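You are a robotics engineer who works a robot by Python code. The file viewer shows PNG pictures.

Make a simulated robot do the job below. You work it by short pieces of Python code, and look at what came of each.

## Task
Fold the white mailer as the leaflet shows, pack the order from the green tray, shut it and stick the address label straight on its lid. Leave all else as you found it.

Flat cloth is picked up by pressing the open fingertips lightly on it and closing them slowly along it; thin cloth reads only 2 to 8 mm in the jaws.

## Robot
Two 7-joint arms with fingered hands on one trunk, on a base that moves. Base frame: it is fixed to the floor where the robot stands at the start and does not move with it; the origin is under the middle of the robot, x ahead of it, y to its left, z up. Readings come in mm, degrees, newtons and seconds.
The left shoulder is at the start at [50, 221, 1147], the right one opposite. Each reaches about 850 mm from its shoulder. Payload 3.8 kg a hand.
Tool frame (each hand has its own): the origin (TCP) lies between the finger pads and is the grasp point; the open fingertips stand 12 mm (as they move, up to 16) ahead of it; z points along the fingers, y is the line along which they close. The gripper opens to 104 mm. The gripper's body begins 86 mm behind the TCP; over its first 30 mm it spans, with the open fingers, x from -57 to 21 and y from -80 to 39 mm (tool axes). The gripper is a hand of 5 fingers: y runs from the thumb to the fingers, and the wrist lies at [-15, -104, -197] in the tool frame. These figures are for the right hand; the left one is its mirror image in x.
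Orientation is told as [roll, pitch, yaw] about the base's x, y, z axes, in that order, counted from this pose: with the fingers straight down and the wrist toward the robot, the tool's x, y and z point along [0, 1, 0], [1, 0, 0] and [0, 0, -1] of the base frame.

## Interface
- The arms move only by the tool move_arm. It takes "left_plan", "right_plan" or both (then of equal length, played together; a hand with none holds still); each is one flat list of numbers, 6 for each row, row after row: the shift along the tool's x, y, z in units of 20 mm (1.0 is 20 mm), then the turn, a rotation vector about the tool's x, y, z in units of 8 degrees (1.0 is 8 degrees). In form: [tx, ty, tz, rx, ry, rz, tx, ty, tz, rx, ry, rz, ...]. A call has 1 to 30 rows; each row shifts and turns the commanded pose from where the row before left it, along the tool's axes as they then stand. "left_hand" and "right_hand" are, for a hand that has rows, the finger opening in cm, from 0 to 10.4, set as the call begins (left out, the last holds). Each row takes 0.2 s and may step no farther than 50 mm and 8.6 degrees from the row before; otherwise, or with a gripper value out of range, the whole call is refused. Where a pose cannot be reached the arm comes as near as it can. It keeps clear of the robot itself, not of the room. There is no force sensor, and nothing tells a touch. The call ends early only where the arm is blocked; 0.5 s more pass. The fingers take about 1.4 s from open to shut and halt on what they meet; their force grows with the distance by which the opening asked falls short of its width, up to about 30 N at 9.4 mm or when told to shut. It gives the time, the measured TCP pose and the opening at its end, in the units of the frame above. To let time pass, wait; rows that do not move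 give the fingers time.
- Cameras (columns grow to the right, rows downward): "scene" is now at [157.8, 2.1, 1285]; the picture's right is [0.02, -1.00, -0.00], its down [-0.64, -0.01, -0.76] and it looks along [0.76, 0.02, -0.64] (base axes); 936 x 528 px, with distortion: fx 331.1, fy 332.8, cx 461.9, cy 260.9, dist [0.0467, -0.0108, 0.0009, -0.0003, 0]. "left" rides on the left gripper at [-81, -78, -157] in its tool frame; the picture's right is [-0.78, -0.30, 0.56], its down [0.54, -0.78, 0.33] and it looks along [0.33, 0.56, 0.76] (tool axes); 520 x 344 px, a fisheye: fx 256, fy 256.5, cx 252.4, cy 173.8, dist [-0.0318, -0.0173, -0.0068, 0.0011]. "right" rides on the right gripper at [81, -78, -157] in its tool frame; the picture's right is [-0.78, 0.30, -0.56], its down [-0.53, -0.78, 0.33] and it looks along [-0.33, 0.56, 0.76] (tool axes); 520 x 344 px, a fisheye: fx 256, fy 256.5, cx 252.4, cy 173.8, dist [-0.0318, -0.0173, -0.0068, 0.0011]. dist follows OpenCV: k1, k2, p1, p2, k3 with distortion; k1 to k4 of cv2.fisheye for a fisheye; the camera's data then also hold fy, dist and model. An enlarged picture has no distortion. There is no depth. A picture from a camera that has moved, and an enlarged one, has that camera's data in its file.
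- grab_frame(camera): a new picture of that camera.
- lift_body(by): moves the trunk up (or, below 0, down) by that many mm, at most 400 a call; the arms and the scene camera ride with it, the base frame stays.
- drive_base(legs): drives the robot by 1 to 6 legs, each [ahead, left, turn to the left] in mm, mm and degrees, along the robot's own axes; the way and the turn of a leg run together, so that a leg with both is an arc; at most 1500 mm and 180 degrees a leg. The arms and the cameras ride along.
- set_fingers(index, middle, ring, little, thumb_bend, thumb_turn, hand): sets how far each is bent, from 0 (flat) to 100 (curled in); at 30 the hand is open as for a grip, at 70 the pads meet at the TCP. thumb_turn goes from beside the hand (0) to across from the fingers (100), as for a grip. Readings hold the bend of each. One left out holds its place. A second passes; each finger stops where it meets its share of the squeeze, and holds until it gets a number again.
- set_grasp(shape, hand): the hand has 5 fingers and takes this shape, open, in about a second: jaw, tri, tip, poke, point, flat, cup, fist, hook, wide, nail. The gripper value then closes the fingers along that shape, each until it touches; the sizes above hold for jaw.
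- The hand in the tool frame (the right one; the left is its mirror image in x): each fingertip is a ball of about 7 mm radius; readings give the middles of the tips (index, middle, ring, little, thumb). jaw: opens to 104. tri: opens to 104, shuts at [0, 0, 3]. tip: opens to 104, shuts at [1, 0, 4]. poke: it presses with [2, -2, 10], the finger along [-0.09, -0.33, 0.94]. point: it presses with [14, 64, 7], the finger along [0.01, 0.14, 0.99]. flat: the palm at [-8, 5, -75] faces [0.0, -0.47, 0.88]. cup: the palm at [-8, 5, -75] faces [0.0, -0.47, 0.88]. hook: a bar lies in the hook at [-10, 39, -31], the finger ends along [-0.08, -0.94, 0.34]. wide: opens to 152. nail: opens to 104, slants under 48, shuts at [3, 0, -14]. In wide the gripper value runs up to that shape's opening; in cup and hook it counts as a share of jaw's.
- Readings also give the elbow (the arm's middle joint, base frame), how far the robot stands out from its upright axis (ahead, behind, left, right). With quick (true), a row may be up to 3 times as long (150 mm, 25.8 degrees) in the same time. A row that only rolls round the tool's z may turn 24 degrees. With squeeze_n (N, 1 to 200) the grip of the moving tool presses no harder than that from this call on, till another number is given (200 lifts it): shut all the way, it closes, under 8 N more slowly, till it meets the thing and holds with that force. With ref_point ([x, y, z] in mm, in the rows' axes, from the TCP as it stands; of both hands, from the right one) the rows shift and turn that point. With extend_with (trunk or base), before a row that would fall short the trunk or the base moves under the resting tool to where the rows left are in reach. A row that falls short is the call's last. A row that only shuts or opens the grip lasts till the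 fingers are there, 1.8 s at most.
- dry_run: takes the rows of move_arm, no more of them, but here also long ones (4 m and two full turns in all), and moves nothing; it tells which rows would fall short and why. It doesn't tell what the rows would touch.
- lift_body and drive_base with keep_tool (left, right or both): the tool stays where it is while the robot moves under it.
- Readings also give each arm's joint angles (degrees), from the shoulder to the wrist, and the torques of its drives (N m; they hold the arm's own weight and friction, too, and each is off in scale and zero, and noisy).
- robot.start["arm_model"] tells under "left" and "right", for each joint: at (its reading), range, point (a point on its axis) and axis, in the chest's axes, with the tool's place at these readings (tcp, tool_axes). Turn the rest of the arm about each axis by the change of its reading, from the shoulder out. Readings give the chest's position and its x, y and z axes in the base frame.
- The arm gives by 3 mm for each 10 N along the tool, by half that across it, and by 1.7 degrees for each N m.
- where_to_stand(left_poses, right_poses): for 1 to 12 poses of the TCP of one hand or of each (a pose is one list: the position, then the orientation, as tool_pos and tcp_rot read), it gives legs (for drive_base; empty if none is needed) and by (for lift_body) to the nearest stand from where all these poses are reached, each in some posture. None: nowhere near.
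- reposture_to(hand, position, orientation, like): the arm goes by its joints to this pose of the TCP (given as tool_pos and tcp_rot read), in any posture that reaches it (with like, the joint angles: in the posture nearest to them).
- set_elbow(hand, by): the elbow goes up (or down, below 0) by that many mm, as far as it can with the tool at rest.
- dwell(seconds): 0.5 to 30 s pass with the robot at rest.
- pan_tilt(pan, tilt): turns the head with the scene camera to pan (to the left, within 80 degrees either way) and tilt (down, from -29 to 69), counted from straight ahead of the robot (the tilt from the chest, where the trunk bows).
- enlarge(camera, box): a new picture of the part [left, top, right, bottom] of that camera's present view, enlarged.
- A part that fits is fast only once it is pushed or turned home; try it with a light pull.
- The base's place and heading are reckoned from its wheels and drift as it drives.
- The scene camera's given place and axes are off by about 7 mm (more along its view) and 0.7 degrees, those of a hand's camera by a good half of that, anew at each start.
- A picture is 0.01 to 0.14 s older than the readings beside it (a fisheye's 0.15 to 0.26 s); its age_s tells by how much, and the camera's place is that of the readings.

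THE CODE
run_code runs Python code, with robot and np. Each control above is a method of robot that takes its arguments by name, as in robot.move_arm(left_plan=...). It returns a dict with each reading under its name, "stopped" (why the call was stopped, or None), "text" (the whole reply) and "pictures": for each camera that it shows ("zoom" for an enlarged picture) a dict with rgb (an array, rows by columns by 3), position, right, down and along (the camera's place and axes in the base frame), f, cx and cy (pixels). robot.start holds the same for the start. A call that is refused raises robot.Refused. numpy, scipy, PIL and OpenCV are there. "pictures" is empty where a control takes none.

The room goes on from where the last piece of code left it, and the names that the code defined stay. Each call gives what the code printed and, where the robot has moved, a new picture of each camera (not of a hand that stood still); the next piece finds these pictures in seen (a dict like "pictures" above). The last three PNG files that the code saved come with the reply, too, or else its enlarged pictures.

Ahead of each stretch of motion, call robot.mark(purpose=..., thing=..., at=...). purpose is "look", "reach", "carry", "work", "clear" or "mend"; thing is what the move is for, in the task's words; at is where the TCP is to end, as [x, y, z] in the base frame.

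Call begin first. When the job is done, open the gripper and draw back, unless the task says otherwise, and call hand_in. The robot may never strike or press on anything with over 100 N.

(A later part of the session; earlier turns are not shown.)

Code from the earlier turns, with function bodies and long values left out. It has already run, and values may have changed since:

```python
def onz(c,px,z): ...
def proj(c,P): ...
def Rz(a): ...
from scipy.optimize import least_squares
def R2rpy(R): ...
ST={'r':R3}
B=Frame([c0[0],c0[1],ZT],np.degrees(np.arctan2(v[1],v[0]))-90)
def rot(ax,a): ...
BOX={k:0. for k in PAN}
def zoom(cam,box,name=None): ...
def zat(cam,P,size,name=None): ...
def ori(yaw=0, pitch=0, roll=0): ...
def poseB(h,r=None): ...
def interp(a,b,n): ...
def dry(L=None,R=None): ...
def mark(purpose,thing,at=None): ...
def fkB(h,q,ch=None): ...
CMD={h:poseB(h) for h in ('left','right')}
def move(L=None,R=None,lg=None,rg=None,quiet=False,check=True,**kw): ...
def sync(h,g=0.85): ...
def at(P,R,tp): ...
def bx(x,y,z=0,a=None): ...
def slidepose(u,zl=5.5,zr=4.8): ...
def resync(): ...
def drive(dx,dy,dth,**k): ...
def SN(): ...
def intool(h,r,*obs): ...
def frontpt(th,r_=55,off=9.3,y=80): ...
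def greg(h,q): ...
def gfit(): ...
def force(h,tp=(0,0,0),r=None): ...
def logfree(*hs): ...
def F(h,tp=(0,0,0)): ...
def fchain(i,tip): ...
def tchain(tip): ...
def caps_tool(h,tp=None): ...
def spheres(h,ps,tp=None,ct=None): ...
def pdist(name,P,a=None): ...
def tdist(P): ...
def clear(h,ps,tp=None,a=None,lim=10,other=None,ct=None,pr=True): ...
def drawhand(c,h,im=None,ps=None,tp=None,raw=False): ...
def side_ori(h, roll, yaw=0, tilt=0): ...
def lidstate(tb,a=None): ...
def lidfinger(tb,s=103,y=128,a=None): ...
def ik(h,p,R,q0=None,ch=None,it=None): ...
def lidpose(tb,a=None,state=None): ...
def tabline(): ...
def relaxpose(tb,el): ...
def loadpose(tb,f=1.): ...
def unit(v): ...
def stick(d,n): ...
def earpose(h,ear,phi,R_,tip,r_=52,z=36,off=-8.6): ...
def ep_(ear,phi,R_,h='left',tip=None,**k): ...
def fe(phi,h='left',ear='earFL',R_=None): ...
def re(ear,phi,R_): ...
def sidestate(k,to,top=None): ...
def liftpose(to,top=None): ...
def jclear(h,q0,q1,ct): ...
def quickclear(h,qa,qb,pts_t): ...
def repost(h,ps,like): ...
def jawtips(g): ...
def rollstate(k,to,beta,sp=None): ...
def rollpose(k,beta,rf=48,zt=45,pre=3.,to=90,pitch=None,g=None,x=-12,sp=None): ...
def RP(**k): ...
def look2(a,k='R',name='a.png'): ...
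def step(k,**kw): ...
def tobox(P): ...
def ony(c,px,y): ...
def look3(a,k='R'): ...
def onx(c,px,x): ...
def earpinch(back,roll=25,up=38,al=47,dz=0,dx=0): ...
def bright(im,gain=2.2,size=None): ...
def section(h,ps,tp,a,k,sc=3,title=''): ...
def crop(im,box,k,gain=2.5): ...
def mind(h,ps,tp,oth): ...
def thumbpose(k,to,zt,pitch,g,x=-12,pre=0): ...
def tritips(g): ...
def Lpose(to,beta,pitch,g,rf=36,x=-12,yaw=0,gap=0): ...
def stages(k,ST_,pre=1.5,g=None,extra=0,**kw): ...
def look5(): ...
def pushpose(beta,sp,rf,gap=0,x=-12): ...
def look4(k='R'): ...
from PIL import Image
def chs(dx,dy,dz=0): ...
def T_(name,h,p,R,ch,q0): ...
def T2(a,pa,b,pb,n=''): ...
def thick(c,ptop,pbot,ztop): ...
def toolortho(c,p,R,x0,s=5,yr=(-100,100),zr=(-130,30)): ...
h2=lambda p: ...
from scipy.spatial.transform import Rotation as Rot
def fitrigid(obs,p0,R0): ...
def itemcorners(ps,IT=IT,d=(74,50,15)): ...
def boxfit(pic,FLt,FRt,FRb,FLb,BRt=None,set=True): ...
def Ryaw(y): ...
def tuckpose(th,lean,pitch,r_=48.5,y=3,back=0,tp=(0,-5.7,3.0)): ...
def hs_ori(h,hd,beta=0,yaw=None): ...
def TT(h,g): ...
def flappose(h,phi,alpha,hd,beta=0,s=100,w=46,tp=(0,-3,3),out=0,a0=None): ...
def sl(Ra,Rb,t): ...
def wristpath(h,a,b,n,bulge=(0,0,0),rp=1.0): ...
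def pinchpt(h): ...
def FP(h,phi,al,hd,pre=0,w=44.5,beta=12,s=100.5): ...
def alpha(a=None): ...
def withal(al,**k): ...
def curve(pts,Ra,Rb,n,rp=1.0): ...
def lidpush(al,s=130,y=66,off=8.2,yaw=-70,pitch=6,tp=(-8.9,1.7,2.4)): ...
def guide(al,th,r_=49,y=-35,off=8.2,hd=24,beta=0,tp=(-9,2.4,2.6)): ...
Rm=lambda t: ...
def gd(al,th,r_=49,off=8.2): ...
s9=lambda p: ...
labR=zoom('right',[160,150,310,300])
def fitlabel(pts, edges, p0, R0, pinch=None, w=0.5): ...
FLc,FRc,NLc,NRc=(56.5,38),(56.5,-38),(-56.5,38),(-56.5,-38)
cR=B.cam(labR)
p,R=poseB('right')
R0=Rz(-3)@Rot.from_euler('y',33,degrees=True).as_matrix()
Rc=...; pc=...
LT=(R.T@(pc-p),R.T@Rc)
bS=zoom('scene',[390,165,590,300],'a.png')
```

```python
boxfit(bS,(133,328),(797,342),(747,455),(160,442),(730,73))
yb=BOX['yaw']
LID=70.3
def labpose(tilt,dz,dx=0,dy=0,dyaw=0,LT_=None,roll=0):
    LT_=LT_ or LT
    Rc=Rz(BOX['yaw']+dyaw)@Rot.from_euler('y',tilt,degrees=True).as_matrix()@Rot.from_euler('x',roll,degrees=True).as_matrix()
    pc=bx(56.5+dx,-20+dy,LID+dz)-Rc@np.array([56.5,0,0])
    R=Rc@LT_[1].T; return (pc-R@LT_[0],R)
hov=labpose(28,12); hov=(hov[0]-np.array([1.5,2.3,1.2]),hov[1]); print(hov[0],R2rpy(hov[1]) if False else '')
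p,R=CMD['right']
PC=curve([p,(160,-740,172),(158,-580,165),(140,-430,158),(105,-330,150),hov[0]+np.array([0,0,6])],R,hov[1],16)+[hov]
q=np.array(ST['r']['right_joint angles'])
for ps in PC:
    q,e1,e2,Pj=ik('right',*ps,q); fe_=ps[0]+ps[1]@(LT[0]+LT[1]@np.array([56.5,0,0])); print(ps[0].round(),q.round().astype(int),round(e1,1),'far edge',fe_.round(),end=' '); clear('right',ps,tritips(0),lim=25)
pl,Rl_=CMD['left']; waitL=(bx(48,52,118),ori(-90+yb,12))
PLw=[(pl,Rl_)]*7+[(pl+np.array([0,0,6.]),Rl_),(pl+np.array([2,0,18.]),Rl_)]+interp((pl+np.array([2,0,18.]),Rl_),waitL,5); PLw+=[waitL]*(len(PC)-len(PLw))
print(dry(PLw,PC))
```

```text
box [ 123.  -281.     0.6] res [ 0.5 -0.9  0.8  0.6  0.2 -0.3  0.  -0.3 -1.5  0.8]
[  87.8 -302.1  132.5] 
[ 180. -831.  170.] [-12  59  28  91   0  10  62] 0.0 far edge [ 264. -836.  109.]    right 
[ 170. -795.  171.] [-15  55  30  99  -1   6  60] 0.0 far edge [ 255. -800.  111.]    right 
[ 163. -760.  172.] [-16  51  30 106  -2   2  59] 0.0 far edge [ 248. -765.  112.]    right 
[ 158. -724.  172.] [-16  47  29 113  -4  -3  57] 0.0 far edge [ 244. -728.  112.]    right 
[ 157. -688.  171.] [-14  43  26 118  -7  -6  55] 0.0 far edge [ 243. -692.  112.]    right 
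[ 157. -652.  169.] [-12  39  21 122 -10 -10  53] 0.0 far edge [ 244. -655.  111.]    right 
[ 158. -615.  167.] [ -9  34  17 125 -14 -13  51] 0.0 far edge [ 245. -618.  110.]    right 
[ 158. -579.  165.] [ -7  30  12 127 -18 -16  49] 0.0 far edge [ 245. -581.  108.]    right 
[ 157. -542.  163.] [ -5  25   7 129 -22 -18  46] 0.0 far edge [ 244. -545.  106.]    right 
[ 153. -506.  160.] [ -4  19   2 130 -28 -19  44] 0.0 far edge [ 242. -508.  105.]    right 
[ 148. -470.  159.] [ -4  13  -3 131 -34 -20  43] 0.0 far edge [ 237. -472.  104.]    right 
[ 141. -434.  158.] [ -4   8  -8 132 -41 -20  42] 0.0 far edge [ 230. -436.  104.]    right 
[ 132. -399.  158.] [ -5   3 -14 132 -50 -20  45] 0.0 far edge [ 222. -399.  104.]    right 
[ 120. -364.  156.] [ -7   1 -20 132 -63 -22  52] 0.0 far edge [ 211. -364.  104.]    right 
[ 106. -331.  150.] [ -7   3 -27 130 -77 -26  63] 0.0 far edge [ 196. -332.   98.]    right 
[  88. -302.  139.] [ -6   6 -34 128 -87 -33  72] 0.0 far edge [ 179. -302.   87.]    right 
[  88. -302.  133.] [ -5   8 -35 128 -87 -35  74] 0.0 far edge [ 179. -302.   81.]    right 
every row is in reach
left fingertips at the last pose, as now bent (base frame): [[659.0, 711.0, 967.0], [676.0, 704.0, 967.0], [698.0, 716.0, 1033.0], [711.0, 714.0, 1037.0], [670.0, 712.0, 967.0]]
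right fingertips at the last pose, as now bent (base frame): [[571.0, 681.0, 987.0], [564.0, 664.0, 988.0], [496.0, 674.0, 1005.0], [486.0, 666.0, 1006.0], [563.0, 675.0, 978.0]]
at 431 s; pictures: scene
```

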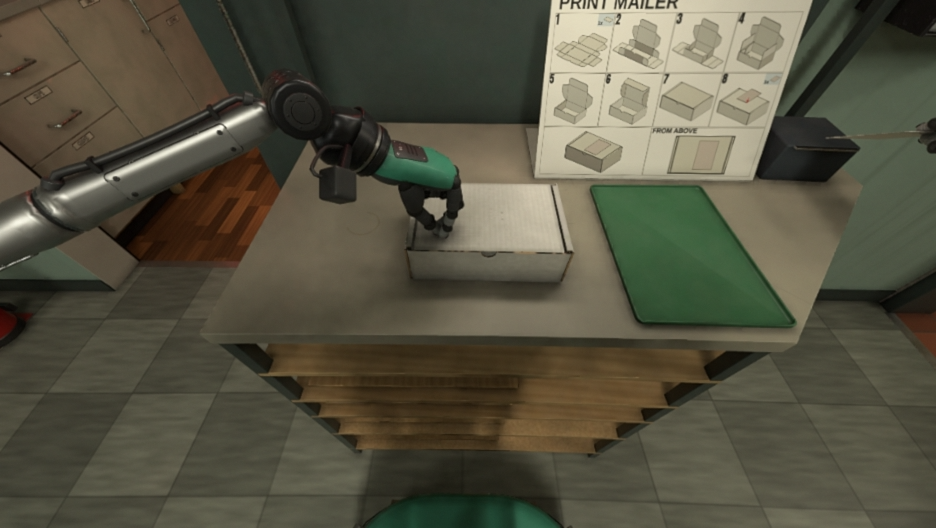

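```python
mark('carry','address label',hov[0])
move(PLw,PC)
print(ST['r']['right_fingertips'],force('right'))
```

```text
left tcp [ 171.5 -225.5  118.2] err [0.6 2.2 0.2] rot [ 0.  -0.   0.2] gap 0.0 bend [71.0, 71.0, 100.0, 100.0, 72.0, 100.0]
   tips [ 162.6 -227.8  116.2] [ 180.5 -228.2  116.2] [ 196.2 -207.3  180.9] [ 208.2 -204.8  185.2] [ 171.  -222.6  116.5] 
   q [78.7, 27.2, -58.7, 71.0, 105.6, -74.9, -55.0] tau [17.01, 0.73, 7.04, 3.88, 0.67, 0.5, 0.09]
right tcp [  88.7 -300.6  132.9] err [0.8 1.5 0.4] rot [-0.1 -0.1 -0.2] gap 0.0 bend [71.0, 71.0, 100.0, 100.0, 68.0, 100.0]
   tips [  93.2 -290.9  134.1] [  93.2 -309.4  135.9] [  26.5 -326.3  151.8] [  20.3 -338.1  153. ] [  87.8 -300.1  125.4] 
   q [-2.6, 11.1, -37.4, 128.0, -85.0, -39.1, 74.0] tau [4.64, -2.23, 1.06, 8.05, -0.59, 0.55, -0.12]
t 435.0 stopped None
[[9.7, 2.7, 3.9], [-8.8, 4.5, 3.1], [-25.1, -4.5, -65.1], [-36.8, -5.4, -71.4], [0.4, -7.3, 1.9]] [-0.7  0.1 -0.8]
at 435 s; pictures: scene, right, left
```

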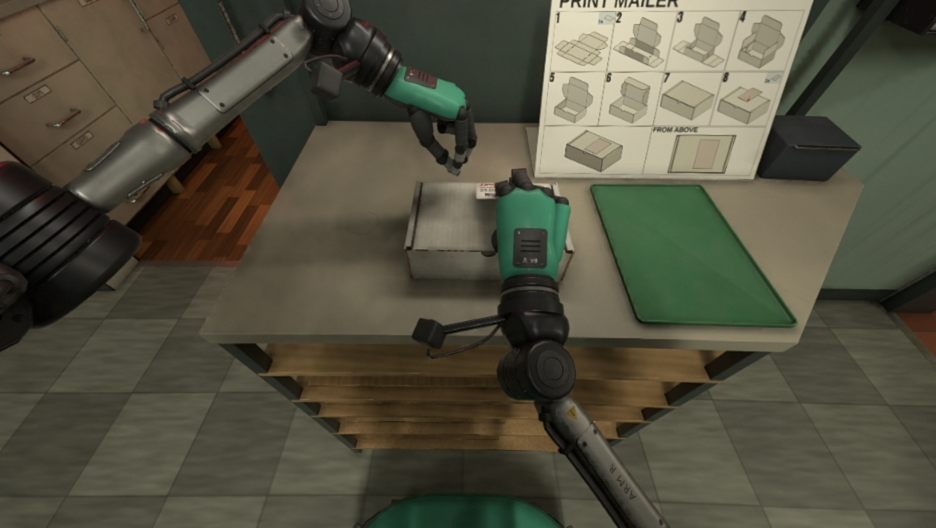

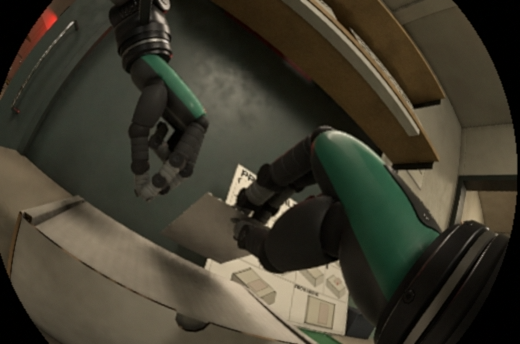

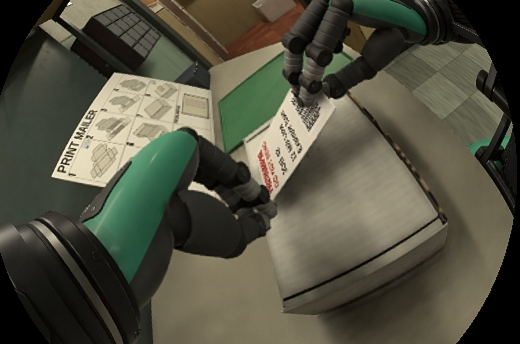

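```python
bS=zoom('scene',[395,165,585,290],'a.png')
labR=zoom('right',[150,150,310,310]); bright(labR['rgb'],1.6,(1040,1040)).save('b.png')
labL=zoom('left',[190,110,400,320]); bright(labL['rgb'],1.6,(1040,1040)).save('c.png')
```

```text
at 435 s; pictures: a.png, b.png, c.png
```

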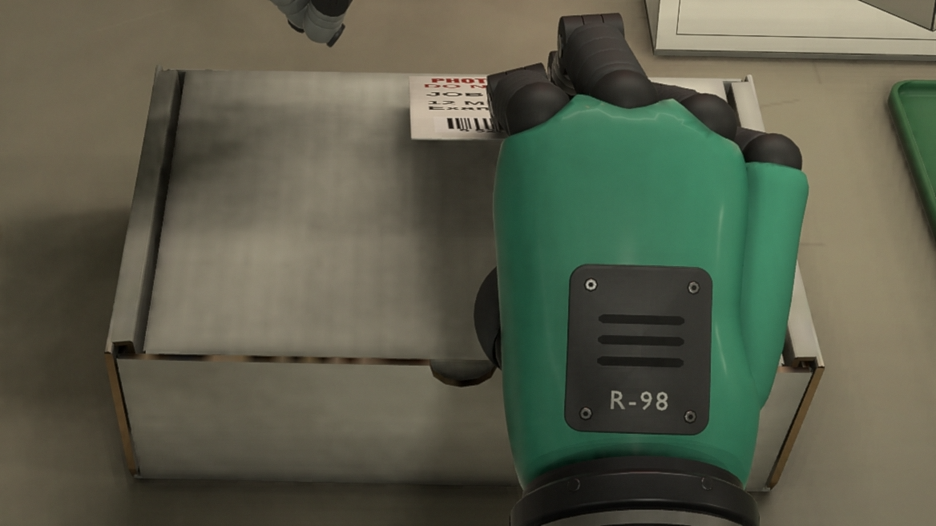

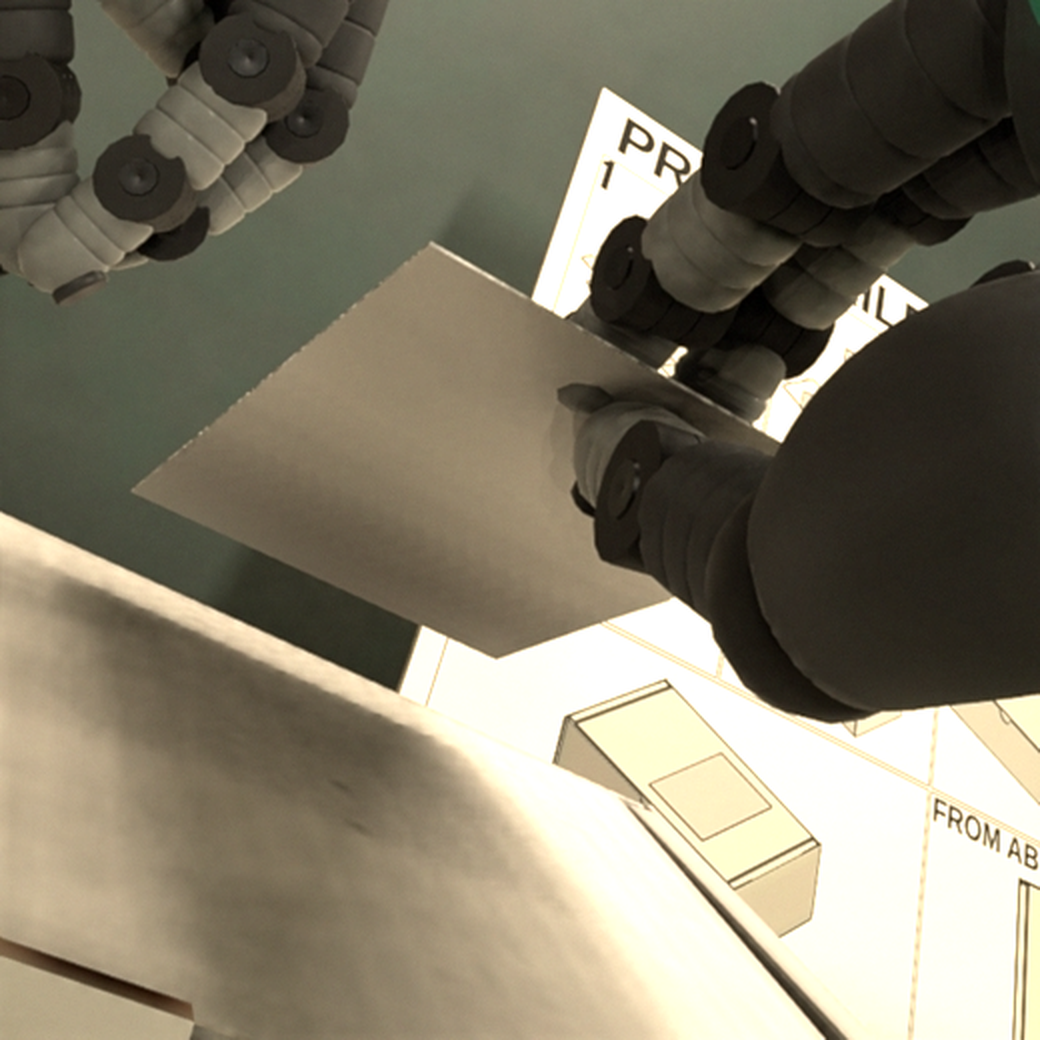

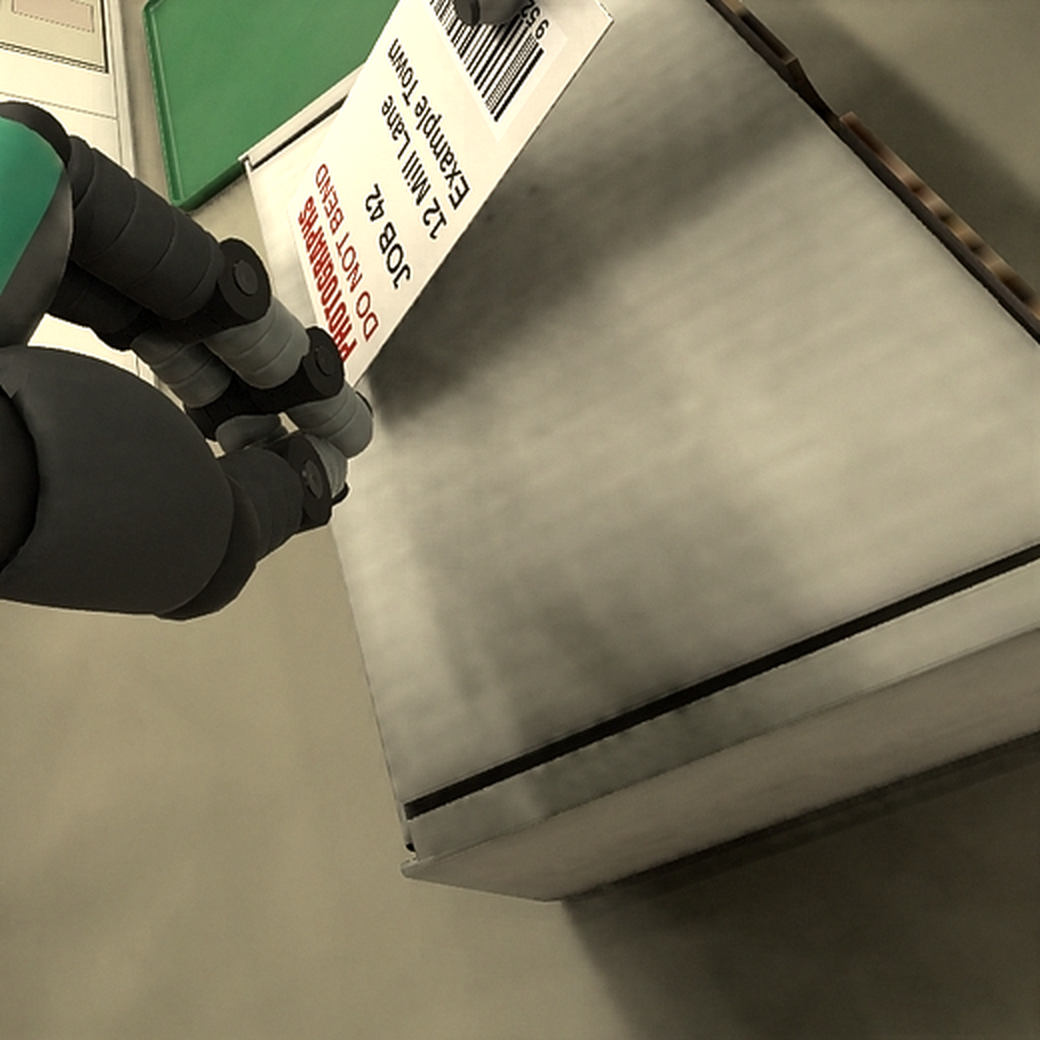

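```python
boxfit(bS,(105,351),(825,367),(770,490),(136,477),(753,75))
cs,cR,cL=B.cam(bS),B.cam(labR),B.cam(labL)
print('box corners by left cam',[tobox(onz(cL,h2(q),70)).round(1) for q in [(402,872),(243,158),(843,117),(795,58)]],' by scene',[tobox(onz(cs,q,70)).round(1) for q in [(157,67),(753,75),(429,360),(495,362)]])
p,R=poseB('right'); p0=p+R@LT[0]; R0=R@LT[1]
def show(pc,Rc):
    Rb_=Rz(-BOX['yaw'])@Rc
    print('  far edge',tobox(pc+Rc@np.array([56.5,0,0])).round(1),'rpy',Rot.from_matrix(Rb_).as_euler('xyz',degrees=True).round(1))
show(p0,R0)
ptsR=[(cR,h2((432,243)),NLc),(cR,h2((132,491)),FLc),(cR,h2((498,657)),FRc)]; edR=[(cR,h2((780,441)),NLc,NRc),(cR,h2((668,601)),FRc,NRc)]
ptsS=[(cs,(410,75),FLc),(cs,(411,139),NLc)]; edS=[(cs,(500,141),NLc,NRc),(cs,(487,76),FLc,FRc)]
ptsL=[(cL,h2((614,18)),NLc),(cL,h2((288,206)),FRc)]; edL=[(cL,h2((356,384)),NLc,FLc),(cL,h2((308,280)),FLc,FRc),(cL,h2((398,2)),FRc,NRc)]
show(*fitlabel(ptsR,edR,p0,R0,pinchpt('right')))
show(*fitlabel(ptsS+ptsL,edS+edL,p0,R0))
pc,Rc=fitlabel(ptsR+ptsS+ptsL,edR+edS+edL,p0,R0); show(pc,Rc)
```

```text
box [ 123.  -281.4    0.6] res [ 0.1 -1.3  0.8  0.6  0.5 -0.6  0.7  0.1 -2.   1.2]
box corners by left cam [array([ 75.1, 117. ,  70. ]), array([  73.1, -111.6,   70. ]), array([-74.6,  12.8,  70. ]), array([-76.2,  -9.3,  70. ])]  by scene [array([ 74. , 116.9,  70. ]), array([  75.1, -117.8,   70. ]), array([-76.8,  10.8,  70. ]), array([-77.1, -10.7,  70. ])]
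  far edge [ 55.8 -20.8  81.6] rpy [-0.1 27.9 -0.3]
res [ 0.1 -0.1  0.3  0.1 -0.1  0.3 -0.1  0.6  0.6]
  far edge [ 55.1 -20.   80.1] rpy [-0.9 28.9 -0.1]
res [-0.4  0.4  0.3 -0.1  0.3  0.1 -0.2 -0.1  0.4 -0.3 -0.6  0.1 -0.4]
  far edge [ 54.9 -20.2  82.6] rpy [-0.6 28.1 -0.5]
res [ 0.5 -0.4  1.3 -1.1  0.5 -0.4 -0.3  1.1  0.7  0.3 -0.2  1.1  0.   0.6  0.   0.7  0.1 -1.  -0.1  0.  -0.8]
  far edge [ 55.3 -20.4  81.3] rpy [-0.6 28.3 -0.3]
at 435 s; pictures: none, as the robot has not moved
```

```python
pm,Rm_=poseB('right'); off_=CMD['right'][0]-pm
Pp=pinchpt('right'); tpn=Rm_.T@(Pp-pm)
FE=pc+Rc@np.array([56.5,0,0]); v=Rc.T@(Pp-FE); print('pinch from far edge',v.round(1),tpn.round(1))
Rcor=Rz(0.3)@Rot.from_rotvec(np.radians(0.6)*Rc[:,0]).as_matrix()
Rh0=Rcor@CMD['right'][1]; Rl0=Rcor@Rc; ax=Rl0[:,1]
def laypose(tilt,dp,dz=0):
    Rl_=Rot.from_rotvec(np.radians(tilt-28.3)*ax).as_matrix()@Rl0
    P=bx(56.3,-20,70.0+dz)+Rl_@v
    R=Rot.from_rotvec(np.radians(dp)*ax).as_matrix()@Rh0
    return (P-R@tpn+off_,R)
LAY=[(28.3,0,6),(28.3,0,2),(27.5,1,0),(24.5,5.5,0),(21.5,10,0),(18.5,14,0),(15.5,18,0),(13.5,20,0),(12.2,21,0)]
for t in LAY:
    ps=laypose(*t); print(t,tobox(ps[0]).round(1),'pitch %.0f'%np.degrees(np.arccos(-ps[1][2,2])),end=' '); clear('right',(ps[0]-off_,ps[1]),np.array(ST['r']['right_fingertips']),lim=12)
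print(dry(R=[laypose(*t) for t in LAY]))
```

```text
pinch from far edge [-101.1    0.7    1.1] [ 0.4 -1.9  2.7]
(28.3, 0, 6) [-34.9 -21.3 127.2] pitch 69    right 
(28.3, 0, 2) [-34.9 -21.3 123.2] pitch 69    right 
(27.5, 1, 0) [-35.6 -21.3 120. ] pitch 68    right 
(24.5, 5.5, 0) [-37.7 -21.3 115.4] pitch 63    right 
(21.5, 10, 0) [-39.6 -21.3 110.7] pitch 59    right 
(18.5, 14, 0) [-41.2 -21.3 105.8] pitch 55    right 
(15.5, 18, 0) [-42.6 -21.3 100.8] pitch 51    right 
(13.5, 20, 0) [-43.4 -21.3  97.4] pitch 49    right 
(12.2, 21, 0) [-43.9 -21.3  95.2] pitch 48    right lid/thumb3 10
every row is in reach
right fingertips at the last pose, as now bent (base frame): [[564.0, 684.0, 948.0], [557.0, 667.0, 949.0], [499.0, 673.0, 988.0], [490.0, 664.0, 991.0], [553.0, 679.0, 942.0]]
at 435 s; pictures: scene
```

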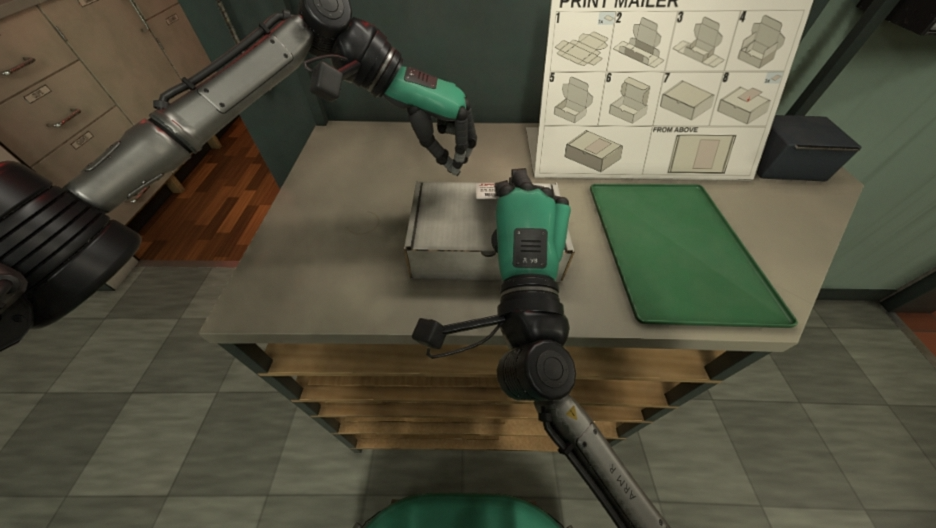

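```python
print(LAY)
print(poseB('right')); print(poseB('left'))
print(CMD)
print(BOX, LID)
z=zoom('scene',[395,165,585,290],'a.png')
z=zoom('left',[130,60,420,330],'b.png')
z=zoom('right',[100,100,360,330],'c.png')
```

```text
[(28.3, 0, 6), (28.3, 0, 2), (27.5, 1, 0), (24.5, 5.5, 0), (21.5, 10, 0), (18.5, 14, 0), (15.5, 18, 0), (13.5, 20, 0), (12.2, 21, 0)]
(array([  88.7, -300.6,  132.9]), array([[-0. ,  0.4,  0.9],
       [ 1. , -0. ,  0. ],
       [ 0. ,  0.9, -0.4]]))
(array([ 171.5, -225.5,  118.2]), array([[ 1. ,  0. ,  0. ],
       [ 0. , -1. , -0.2],
       [ 0. ,  0.2, -1. ]]))
{'left': (array([ 170.9, -227.7,  118. ]), array([[ 1. ,  0. ,  0. ],
       [ 0. , -1. , -0.2],
       [ 0. ,  0.2, -1. ]])), 'right': (array([  87.8, -302.1,  132.5]), array([[-0. ,  0.4,  0.9],
       [ 1. , -0. ,  0. ],
       [ 0. ,  0.9, -0.4]]))}
{'base': 0.0, 'front': 89, 'back': 89.3, 'lid': 90.7, 'tuck': 90, 'earFL': 92.8494405079661, 'earBL': 95.66653844052473, 'flapL': 88, 'outL': 90, 'spL': 85, 'inL': 95, 'earFR': 90.78423959063484, 'earBR': 93.5, 'flapR': 88, 'outR': 90, 'spR': 90, 'inR': 90, 'x': np.float64(123.51195365827039), 'y': np.float64(-280.59202203685044), 'yaw': np.float64(0.6005478763294481), 'z': 0} 70.3
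at 435 s; pictures: a.png, b.png, c.png
```

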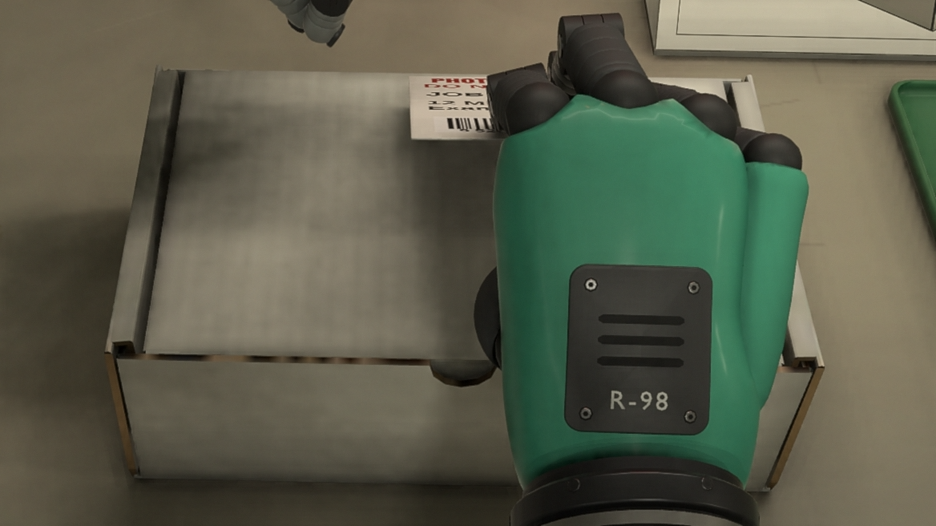

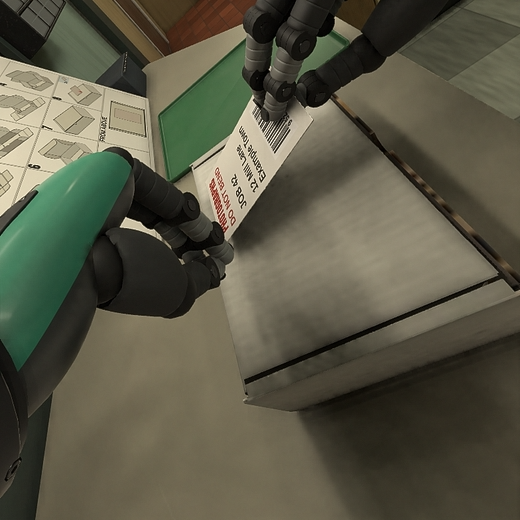

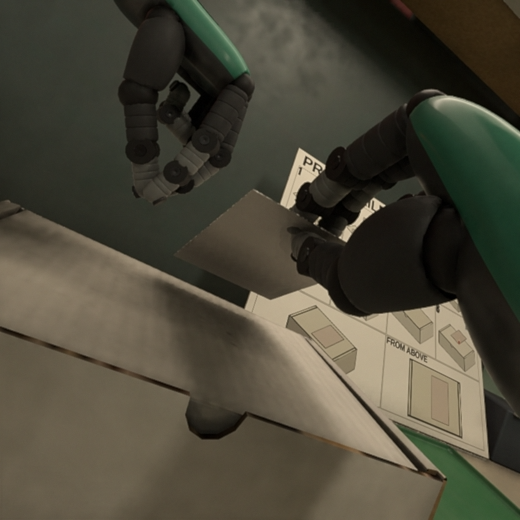

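```python
p=robot.grab_frame(camera='scene')['pictures']['scene']
Image.fromarray(p['rgb']).save('a.png')
z=zoom('scene',[515,60,700,185],'b.png')
z=zoom('left',[150,70,250,170],'c.png')
print(ST['r']['text'][:1500])
```

```text
t: 435.0
left_tool_pos: [669.3, 710.6, 969.6]
left_tcp_rot: [0.0, -12.0, -112.2]
left_finger_gap: 0.0
left_shape: tri
left_bend: [71.0, 71.0, 100.0, 100.0, 72.0, 100.0]
left_fingertips: [[-8.9, 1.7, 2.4], [9.0, 2.4, 2.6], [25.0, -4.4, -65.0], [37.0, -5.8, -69.7], [-0.5, -3.2, 1.1]]
left_joint angles: [78.7, 27.2, -58.7, 71.0, 105.6, -74.9, -55.0]
left_joint torques: [17.01, 0.73, 7.04, 3.88, 0.67, 0.5, 0.09]
left_elbow: [542.2, 1095.4, 1074.7]
right_tool_pos: [563.7, 673.8, 984.3]
right_tcp_rot: [1.7, -69.0, -24.2]
right_finger_gap: 0.0
right_shape: tri
right_bend: [71.0, 71.0, 100.0, 100.0, 68.0, 100.0]
right_fingertips: [[9.7, 2.7, 3.9], [-8.8, 4.5, 3.1], [-25.1, -4.5, -65.1], [-36.8, -5.4, -71.4], [0.4, -7.3, 1.9]]
right_joint angles: [-2.6, 11.1, -37.4, 128.0, -85.0, -39.1, 74.0]
right_joint torques: [4.64, -2.23, 1.06, 8.05, -0.59, 0.55, -0.12]
right_elbow: [52.7, 649.5, 859.4]
left joints allow a turn about the tool's z of: [50.0, -210.0]
right joints allow a turn about the tool's z of: [30.0, -330.0]
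trunk travel left (down, up): [-227.0, 230.0]
robot x, y, heading: [131.3, 896.3, -21.7]
stands out: [638.0, 382.0, 412.0, 335.0]
chest position: [140.6, 893.5, 1153.2]
chest axes: [[0.9214, -0.3627, -0.1393], [0.3663, 0.9305, 0.0], [0.1296, -0.0511, 0.9902]]
head pan, tilt: [0.1, 42.0]
at 435 s; pictures: a.png, b.png, c.png
```

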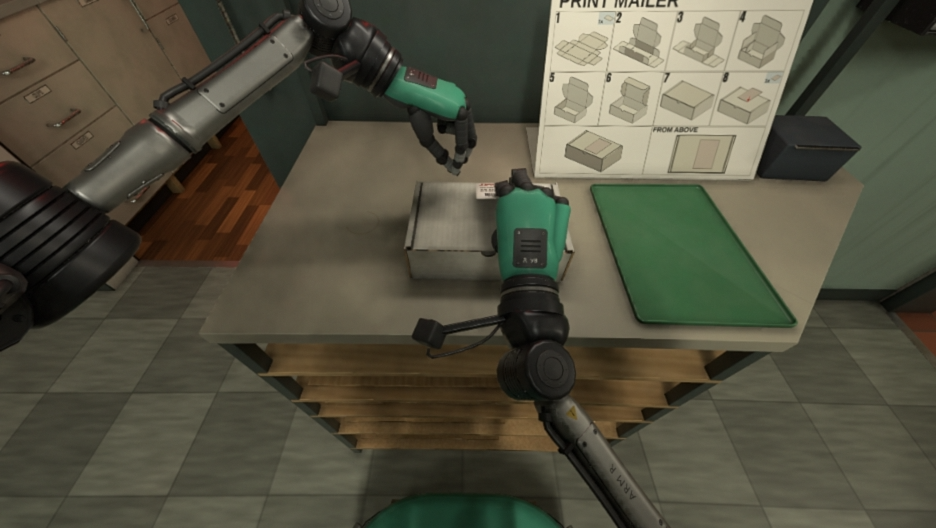

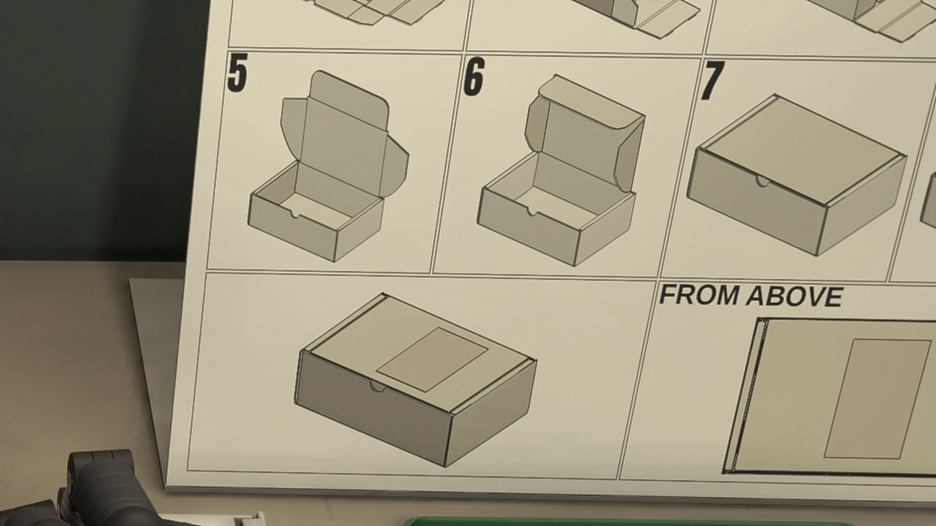

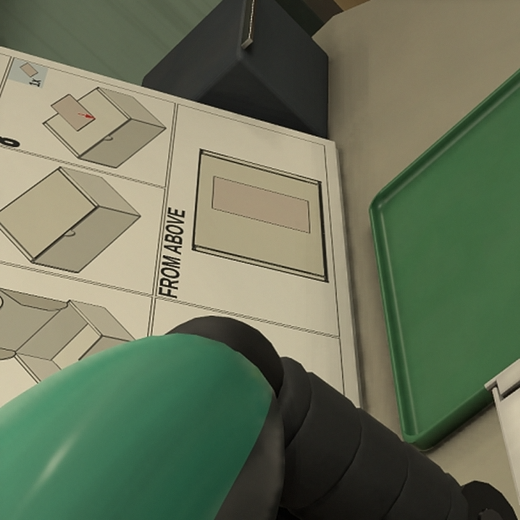

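```python
ps=[laypose(*t) for t in LAY]
mark('carry','address label',ps[-1][0])
r=move(R=ps)
print(force('right'))
```

```text
right tcp [  79.2 -300.6   97.5] err [-0.6  1.7  2.3] rot [-0.  -0.2  0. ] gap 0.0 bend [71.0, 71.0, 100.0, 100.0, 68.0, 100.0]
   tips [  83.9 -290.9   97.1] [  84.6 -309.4   98.6] [  27.8 -326.7  137.1] [  22.6 -338.4  140.4] [  75.7 -300.9   88.7] 
   q [2.3, 12.3, -39.5, 133.3, -51.9, -56.2, 48.5] tau [4.76, -2.9, 0.85, 7.05, -0.3, 0.49, -0.1]
t 437.1 stopped None
[-2.6 -0.1 -2.5]
at 437 s; pictures: scene, right
```

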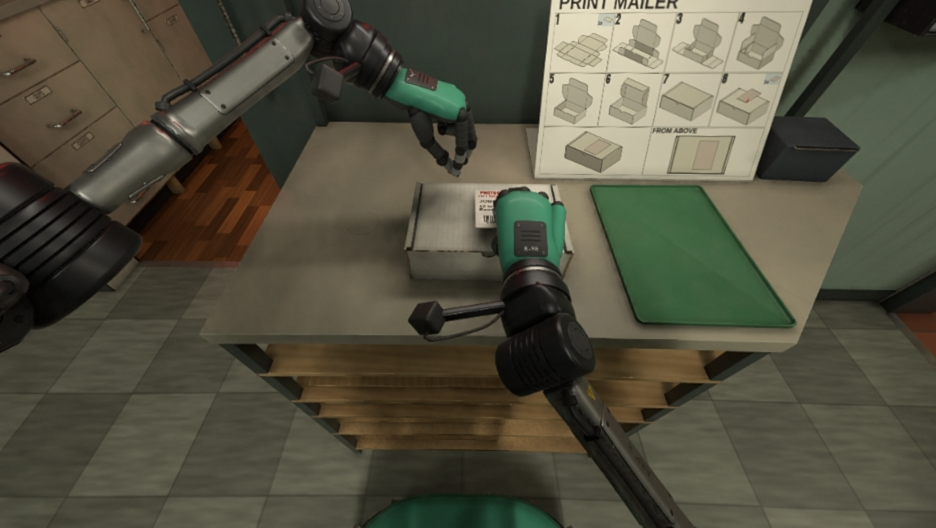

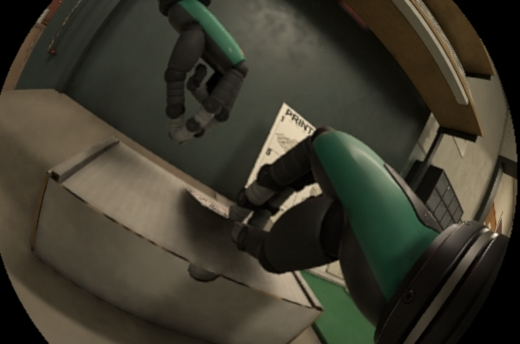

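```python
zs=zoom('scene',[395,165,585,290],'a.png')
zl=zoom('left',[190,110,400,320]); Image.fromarray(bright(zl['rgb'],1.2,(1040,1040))).save('b.png') if isinstance(bright(zl['rgb'],1.2,(1040,1040)),np.ndarray) else bright(zl['rgb'],1.2,(1040,1040)).save('b.png')
zr=zoom('right',[160,160,320,320]); im=bright(zr['rgb'],1.6,(1040,1040)); (Image.fromarray(im) if isinstance(im,np.ndarray) else im).save('c.png')
print(FLc,FRc,NLc,NRc)
```

```text
(56.5, 38) (56.5, -38) (-56.5, 38) (-56.5, -38)
at 437 s; pictures: a.png, b.png, c.png
```

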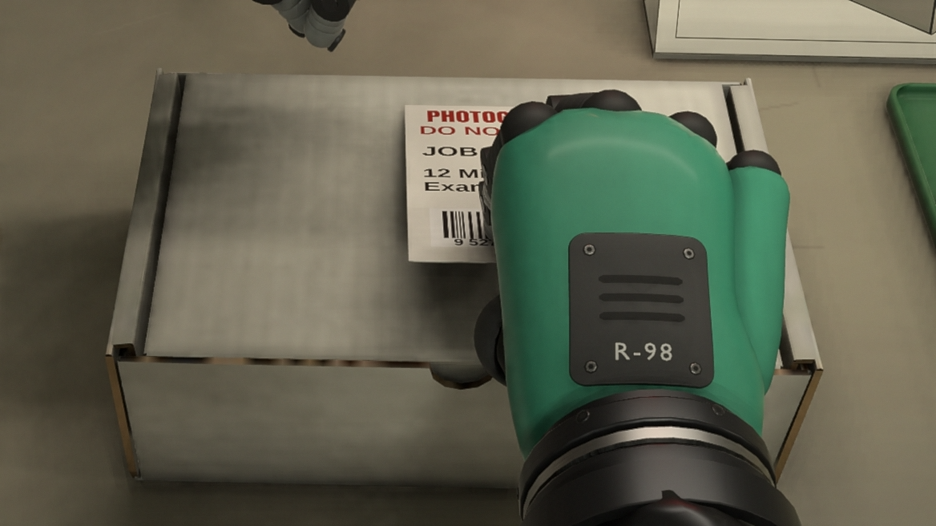

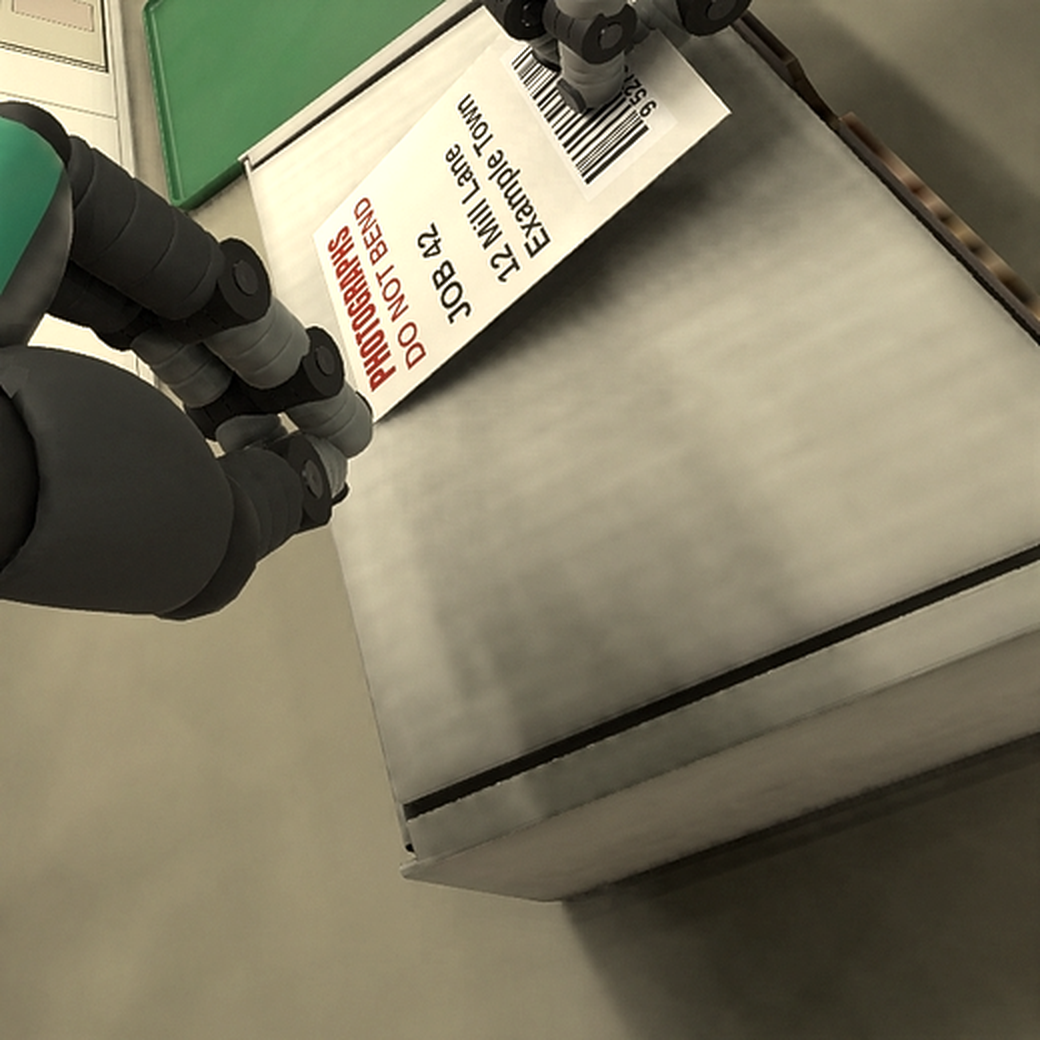

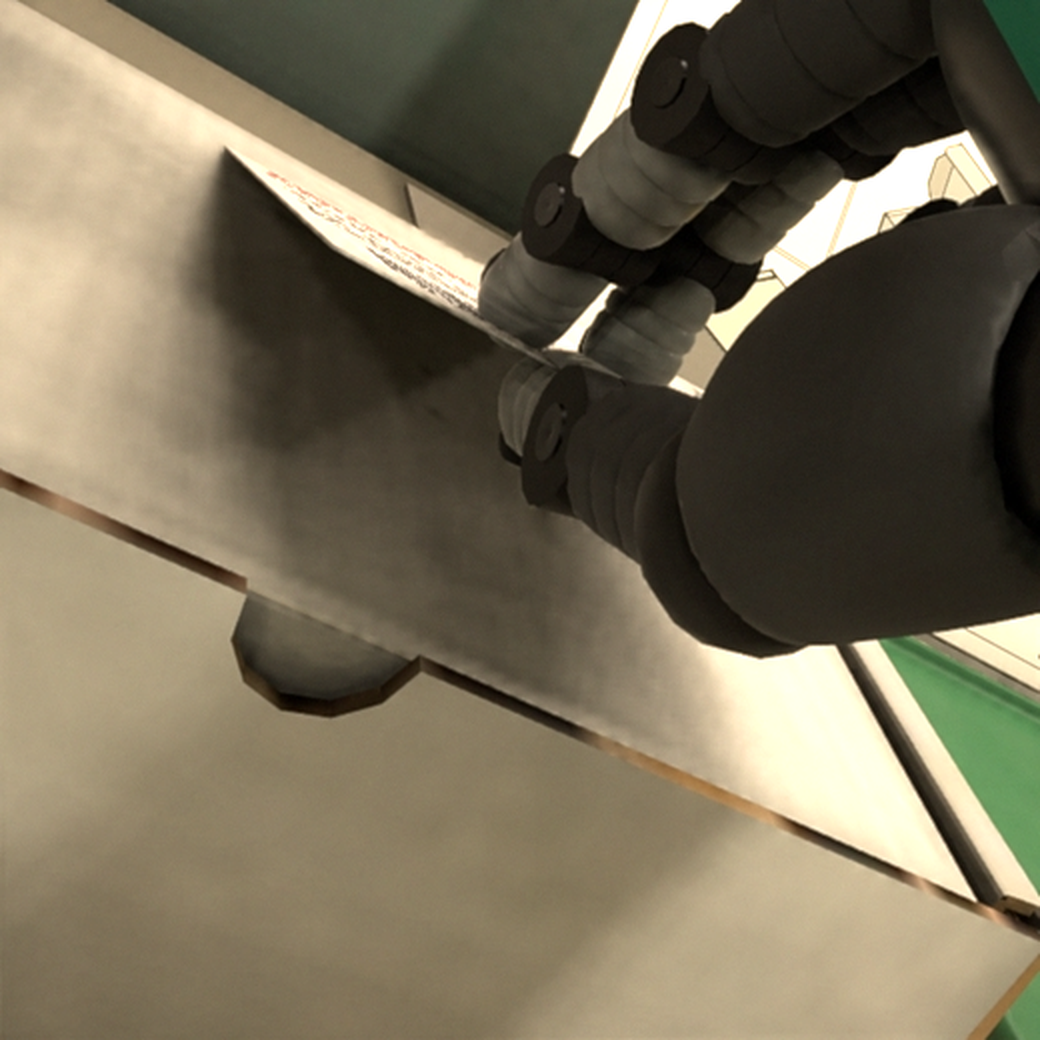

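```python
cs,cl,cr=B.cam(zs),B.cam(zl),B.cam(zr)
pts=[(cs,(405,105),FLc),(cs,(409,261.5),NLc),
     (cl,h2((376,422)),FLc),(cl,h2((732,112)),NLc),(cl,h2((312,235)),FRc),
     (cr,h2((224,146)),FLc),(cr,h2((331,249)),NLc)]
edges=[(cs,(490,263.5),NLc,NRc),(cs,(505,106.5),FLc,FRc),(cl,h2((505,33)),FRc,NRc)]
pc,Rc=fitlabel(pts,edges,bx(1,-20,82),Rz(BOX['yaw'])@rot((0,1,0),12),pinchpt('right'))
show(pc,Rc)
for n_,m in zip(['FL','FR','NL','NR'],[FLc,FRc,NLc,NRc]): print(n_,tobox(pc+Rc@np.r_[m,0]).round(1))
print('pinch in label',(Rc.T@(pinchpt('right')-pc)).round(1))
# box as the same cameras see it
print('left cam: far corners on z=70.3', tobox(onz(cl,h2((376,422)),70.5)).round(1), tobox(onz(cl,h2((312,235)),70.5)).round(1))
print('left cam: box back edge', [tobox(onz(cl,h2(p),70.3)).round(1) for p in [(247,168),(268,258),(333,535),(398,795)]])
print('left cam: lid left edge', [tobox(onz(cl,h2(p),z_)).round(1) for p,z_ in [((404,803),70),((1038,543),67)]])
print('scene: ', tobox(onz(cs,(405,105),70.5)).round(1), [tobox(onz(cs,p,z_)).round(1) for p,z_ in [((186,74),70),((722,84),70),((146,353),67),((107,353),69.5),((823,369),69.5)]])
```

```text
res [-0.   2.   0.6  0.1 -0.8  1.1  0.6  0.8 -0.1 -0.3  1.6 -2.4  0.2 -0.1  0.6 -1.5  0.6  0.5]
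  far edge [ 55.2 -19.3  68. ] rpy [-0.7 13.8  0.7]
FL [54.7 18.7 67.6]
FR [ 55.8 -57.2  68.4]
NL [-55.1  17.4  94.5]
NR [-54.  -58.6  95.4]
pinch in label [-45.6   1.    1. ]
left cam: far corners on z=70.3 [52.3 20.3 70.5] [ 54.9 -54.3  70.5]
left cam: box back edge [array([  72. , -104.2,   70.3]), array([ 72.1, -57.5,  70.3]), array([72.3, 43.3, 70.3]), array([ 71.4, 103.9,  70.3])]
left cam: lid left edge [array([ 70.7, 105.7,  70. ]), array([-51.7, 105.3,  67. ])]
scene:  [54.5 18.8 70.5] [array([ 72. , 105.4,  70. ]), array([  71.3, -105.5,   70. ]), array([-72.4, 104.3,  67. ]), array([-74.9, 116.6,  69.5]), array([ -75.6, -117.7,   69.5])]
at 437 s; pictures: none, as the robot has not moved
```

```python
tl=np.array(ST['r']['left_fingertips'],float); tr=np.array(ST['r']['right_fingertips'],float)
def lowest(h,ps,tp,pc,Rc):
    P,Rr,N=spheres(h,ps,tp,None); Q=(P-pc)@Rc
    on=(np.abs(Q[:,0])<58)&(np.abs(Q[:,1])<40)
    dl=np.where(on,Q[:,2]-Rr,99); dz=P[:,2]-Rr-70.0
    print('   label:',{n:round(float(dl[N==n].min()),1) for n in set(N) if dl[N==n].min()<12},' lid:',{n:round(float(dz[N==n].min()),1) for n in set(N) if dz[N==n].min()<12})
Rc0=Rz(BOX['yaw'])@rot((0,1,0),12.8); pc0=bx(55.2,-19.3,70.3)-Rc0@np.array([56.5,0,0])
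tpL=np.array([-8.9,1.7,2.4])
for pitch in (6,12,20):
  for roll in (0,10,-10):
    R=ori(-90+BOX['yaw'],pitch,roll); Pi=bx(47,-20,70.3+1.9+9.0); ps=(Pi-R@tpL,R)
    print(pitch,roll,'tips',[tobox(ps[0]+R@t).round(1) for t in tl[[0,1,4]]]); lowest('left',ps,tl,pc0,Rc0)
print('right'); lowest('right',poseB('right'),tr,pc0,Rc0)
```

```text
6 0 tips [array([ 47. , -20. ,  81.2]), array([ 64.9, -20.7,  81.1]), array([ 55.4, -15. ,  82. ])]
   label: {np.str_('thumb3'): 3.4, np.str_('index3'): 1.6, np.str_('index2'): 11.6}  lid: {np.str_('thumb3'): 4.0, np.str_('middle3'): 3.9, np.str_('index3'): 4.0}
6 10 tips [array([ 47. , -20. ,  81.2]), array([ 64.7, -20.4,  84.2]), array([ 55. , -14.8,  83.4])]
   label: {np.str_('thumb3'): 4.8, np.str_('index3'): 1.6, np.str_('index2'): 11.0}  lid: {np.str_('thumb3'): 5.4, np.str_('middle3'): 7.0, np.str_('index3'): 4.0}
6 -10 tips [array([ 47. , -20. ,  81.2]), array([ 64.6, -21. ,  78. ]), array([ 55.5, -15.1,  80.5])]
   label: {np.str_('thumb3'): 2.0, np.str_('index3'): 1.6, np.str_('index2'): 11.9}  lid: {np.str_('middle2'): 10.0, np.str_('thumb3'): 2.5, np.str_('middle3'): 0.8, np.str_('index3'): 4.0}
12 0 tips [array([ 47. , -20. ,  81.2]), array([ 64.9, -20.7,  81.1]), array([ 55.4, -14.9,  81.5])]
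   label: {np.str_('thumb3'): 2.9, np.str_('index3'): 1.6}  lid: {np.str_('thumb3'): 3.5, np.str_('middle3'): 3.9, np.str_('index3'): 4.0}
12 10 tips [array([ 47. , -20. ,  81.2]), array([ 64.7, -20.1,  84.2]), array([ 55. , -14.6,  82.9])]
   label: {np.str_('thumb3'): 4.2, np.str_('index3'): 1.6, np.str_('index2'): 12.0}  lid: {np.str_('thumb3'): 4.9, np.str_('middle3'): 7.0, np.str_('index3'): 4.0}
12 -10 tips [array([ 47. , -20. ,  81.2]), array([ 64.6, -21.4,  78.1]), array([ 55.5, -15.2,  80. ])]
   label: {np.str_('thumb3'): 1.5, np.str_('index3'): 1.6}  lid: {np.str_('middle2'): 11.3, np.str_('thumb3'): 2.0, np.str_('middle3'): 0.9, np.str_('index3'): 4.0}
20 0 tips [array([ 47. , -20. ,  81.2]), array([ 64.9, -20.7,  81.3]), array([ 55.4, -15. ,  80.7])]
   label: {np.str_('thumb3'): 2.2, np.str_('index3'): 1.6}  lid: {np.str_('thumb3'): 2.7, np.str_('middle3'): 4.1, np.str_('index3'): 4.0}
20 10 tips [array([ 47. , -20. ,  81.2]), array([ 64.7, -19.7,  84.2]), array([ 55. , -14.5,  82.1])]
   label: {np.str_('thumb3'): 3.5, np.str_('index3'): 1.6}  lid: {np.str_('thumb3'): 4.1, np.str_('middle3'): 7.0, np.str_('index3'): 4.0}
20 -10 tips [array([ 47. , -20. ,  81.2]), array([ 64.6, -21.8,  78.3]), array([ 55.5, -15.5,  79.4])]
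   label: {np.str_('thumb3'): 0.9, np.str_('index3'): 1.6}  lid: {np.str_('thumb3'): 1.4, np.str_('middle3'): 1.1, np.str_('index3'): 4.0}
right
   label: {np.str_('thumb3'): -12.9, np.str_('middle3'): -0.5, np.str_('index3'): -2.1, np.str_('index2'): 11.4}  lid: {np.str_('thumb3'): 10.7}
at 437 s; pictures: none, as the robot has not moved
```

```python
RP=ori(-90+BOX['yaw'],10,8); biasL=np.array([0.6,2.0,0.3])
def pin(x,y,z,R=RP): return (bx(x,y,z)-R@tpL-biasL,R)
hov=pin(46.5,-19.3,88)
ps=curve([CMD['left'][0],pin(45,15,106)[0],pin(46.5,-15,94)[0],hov[0]],CMD['left'][1],RP,4)+[pin(46.5,-19.3,83.5),pin(46.5,-19.3,81.3),pin(46.5,-19.3,80.2),pin(46.5,-19.3,80.2)]
oth=spheres('right',poseB('right'),tr,None)
for p_ in ps[::2]: clear('left',p_,tl,other=oth,lim=25)
print(force('left'))
mark('work','address label',ps[-1][0])
r=move(L=ps)
print(force('left',tpL),force('right'))
```

```text
left 
   left lid/index3 23, lid/thumb3 23, lid/middle3 25
   left lid/index3 6, lid/thumb3 6, lid/middle3 8, back/middle3 11, lid/index2 16, back/thumb3 16, lid/middle2 18, back/middle2 20, back/index3 23
   left lid/index3 2, lid/thumb3 3, lid/middle3 5, back/middle3 8, lid/index2 13, back/thumb3 15, lid/middle2 15, back/middle2 17, lid/thumb2 21
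[0.1 0.  0.2]
left tcp [ 177.1 -299.6   85.7] err [-1.  -0.6  2.5] rot [-0.2  0.2  0.2] gap 0.0 bend [71.0, 71.0, 100.0, 100.0, 72.0, 100.0]
   tips [ 168.6 -302.    82.5] [ 186.4 -302.1   84.8] [ 192.8 -283.   151.6] [ 204.  -280.4  157.6] [ 176.7 -296.6   84. ] 
   q [77.8, 21.1, -64.6, 73.4, 96.3, -62.7, -51.5] tau [15.59, 0.03, 6.12, 3.39, 0.35, 0.3, 0.03]
t 438.7 stopped None
[-0.4  0.2 -2.4] [-1.3  0.1 -2.2]
at 439 s; pictures: scene, left
```

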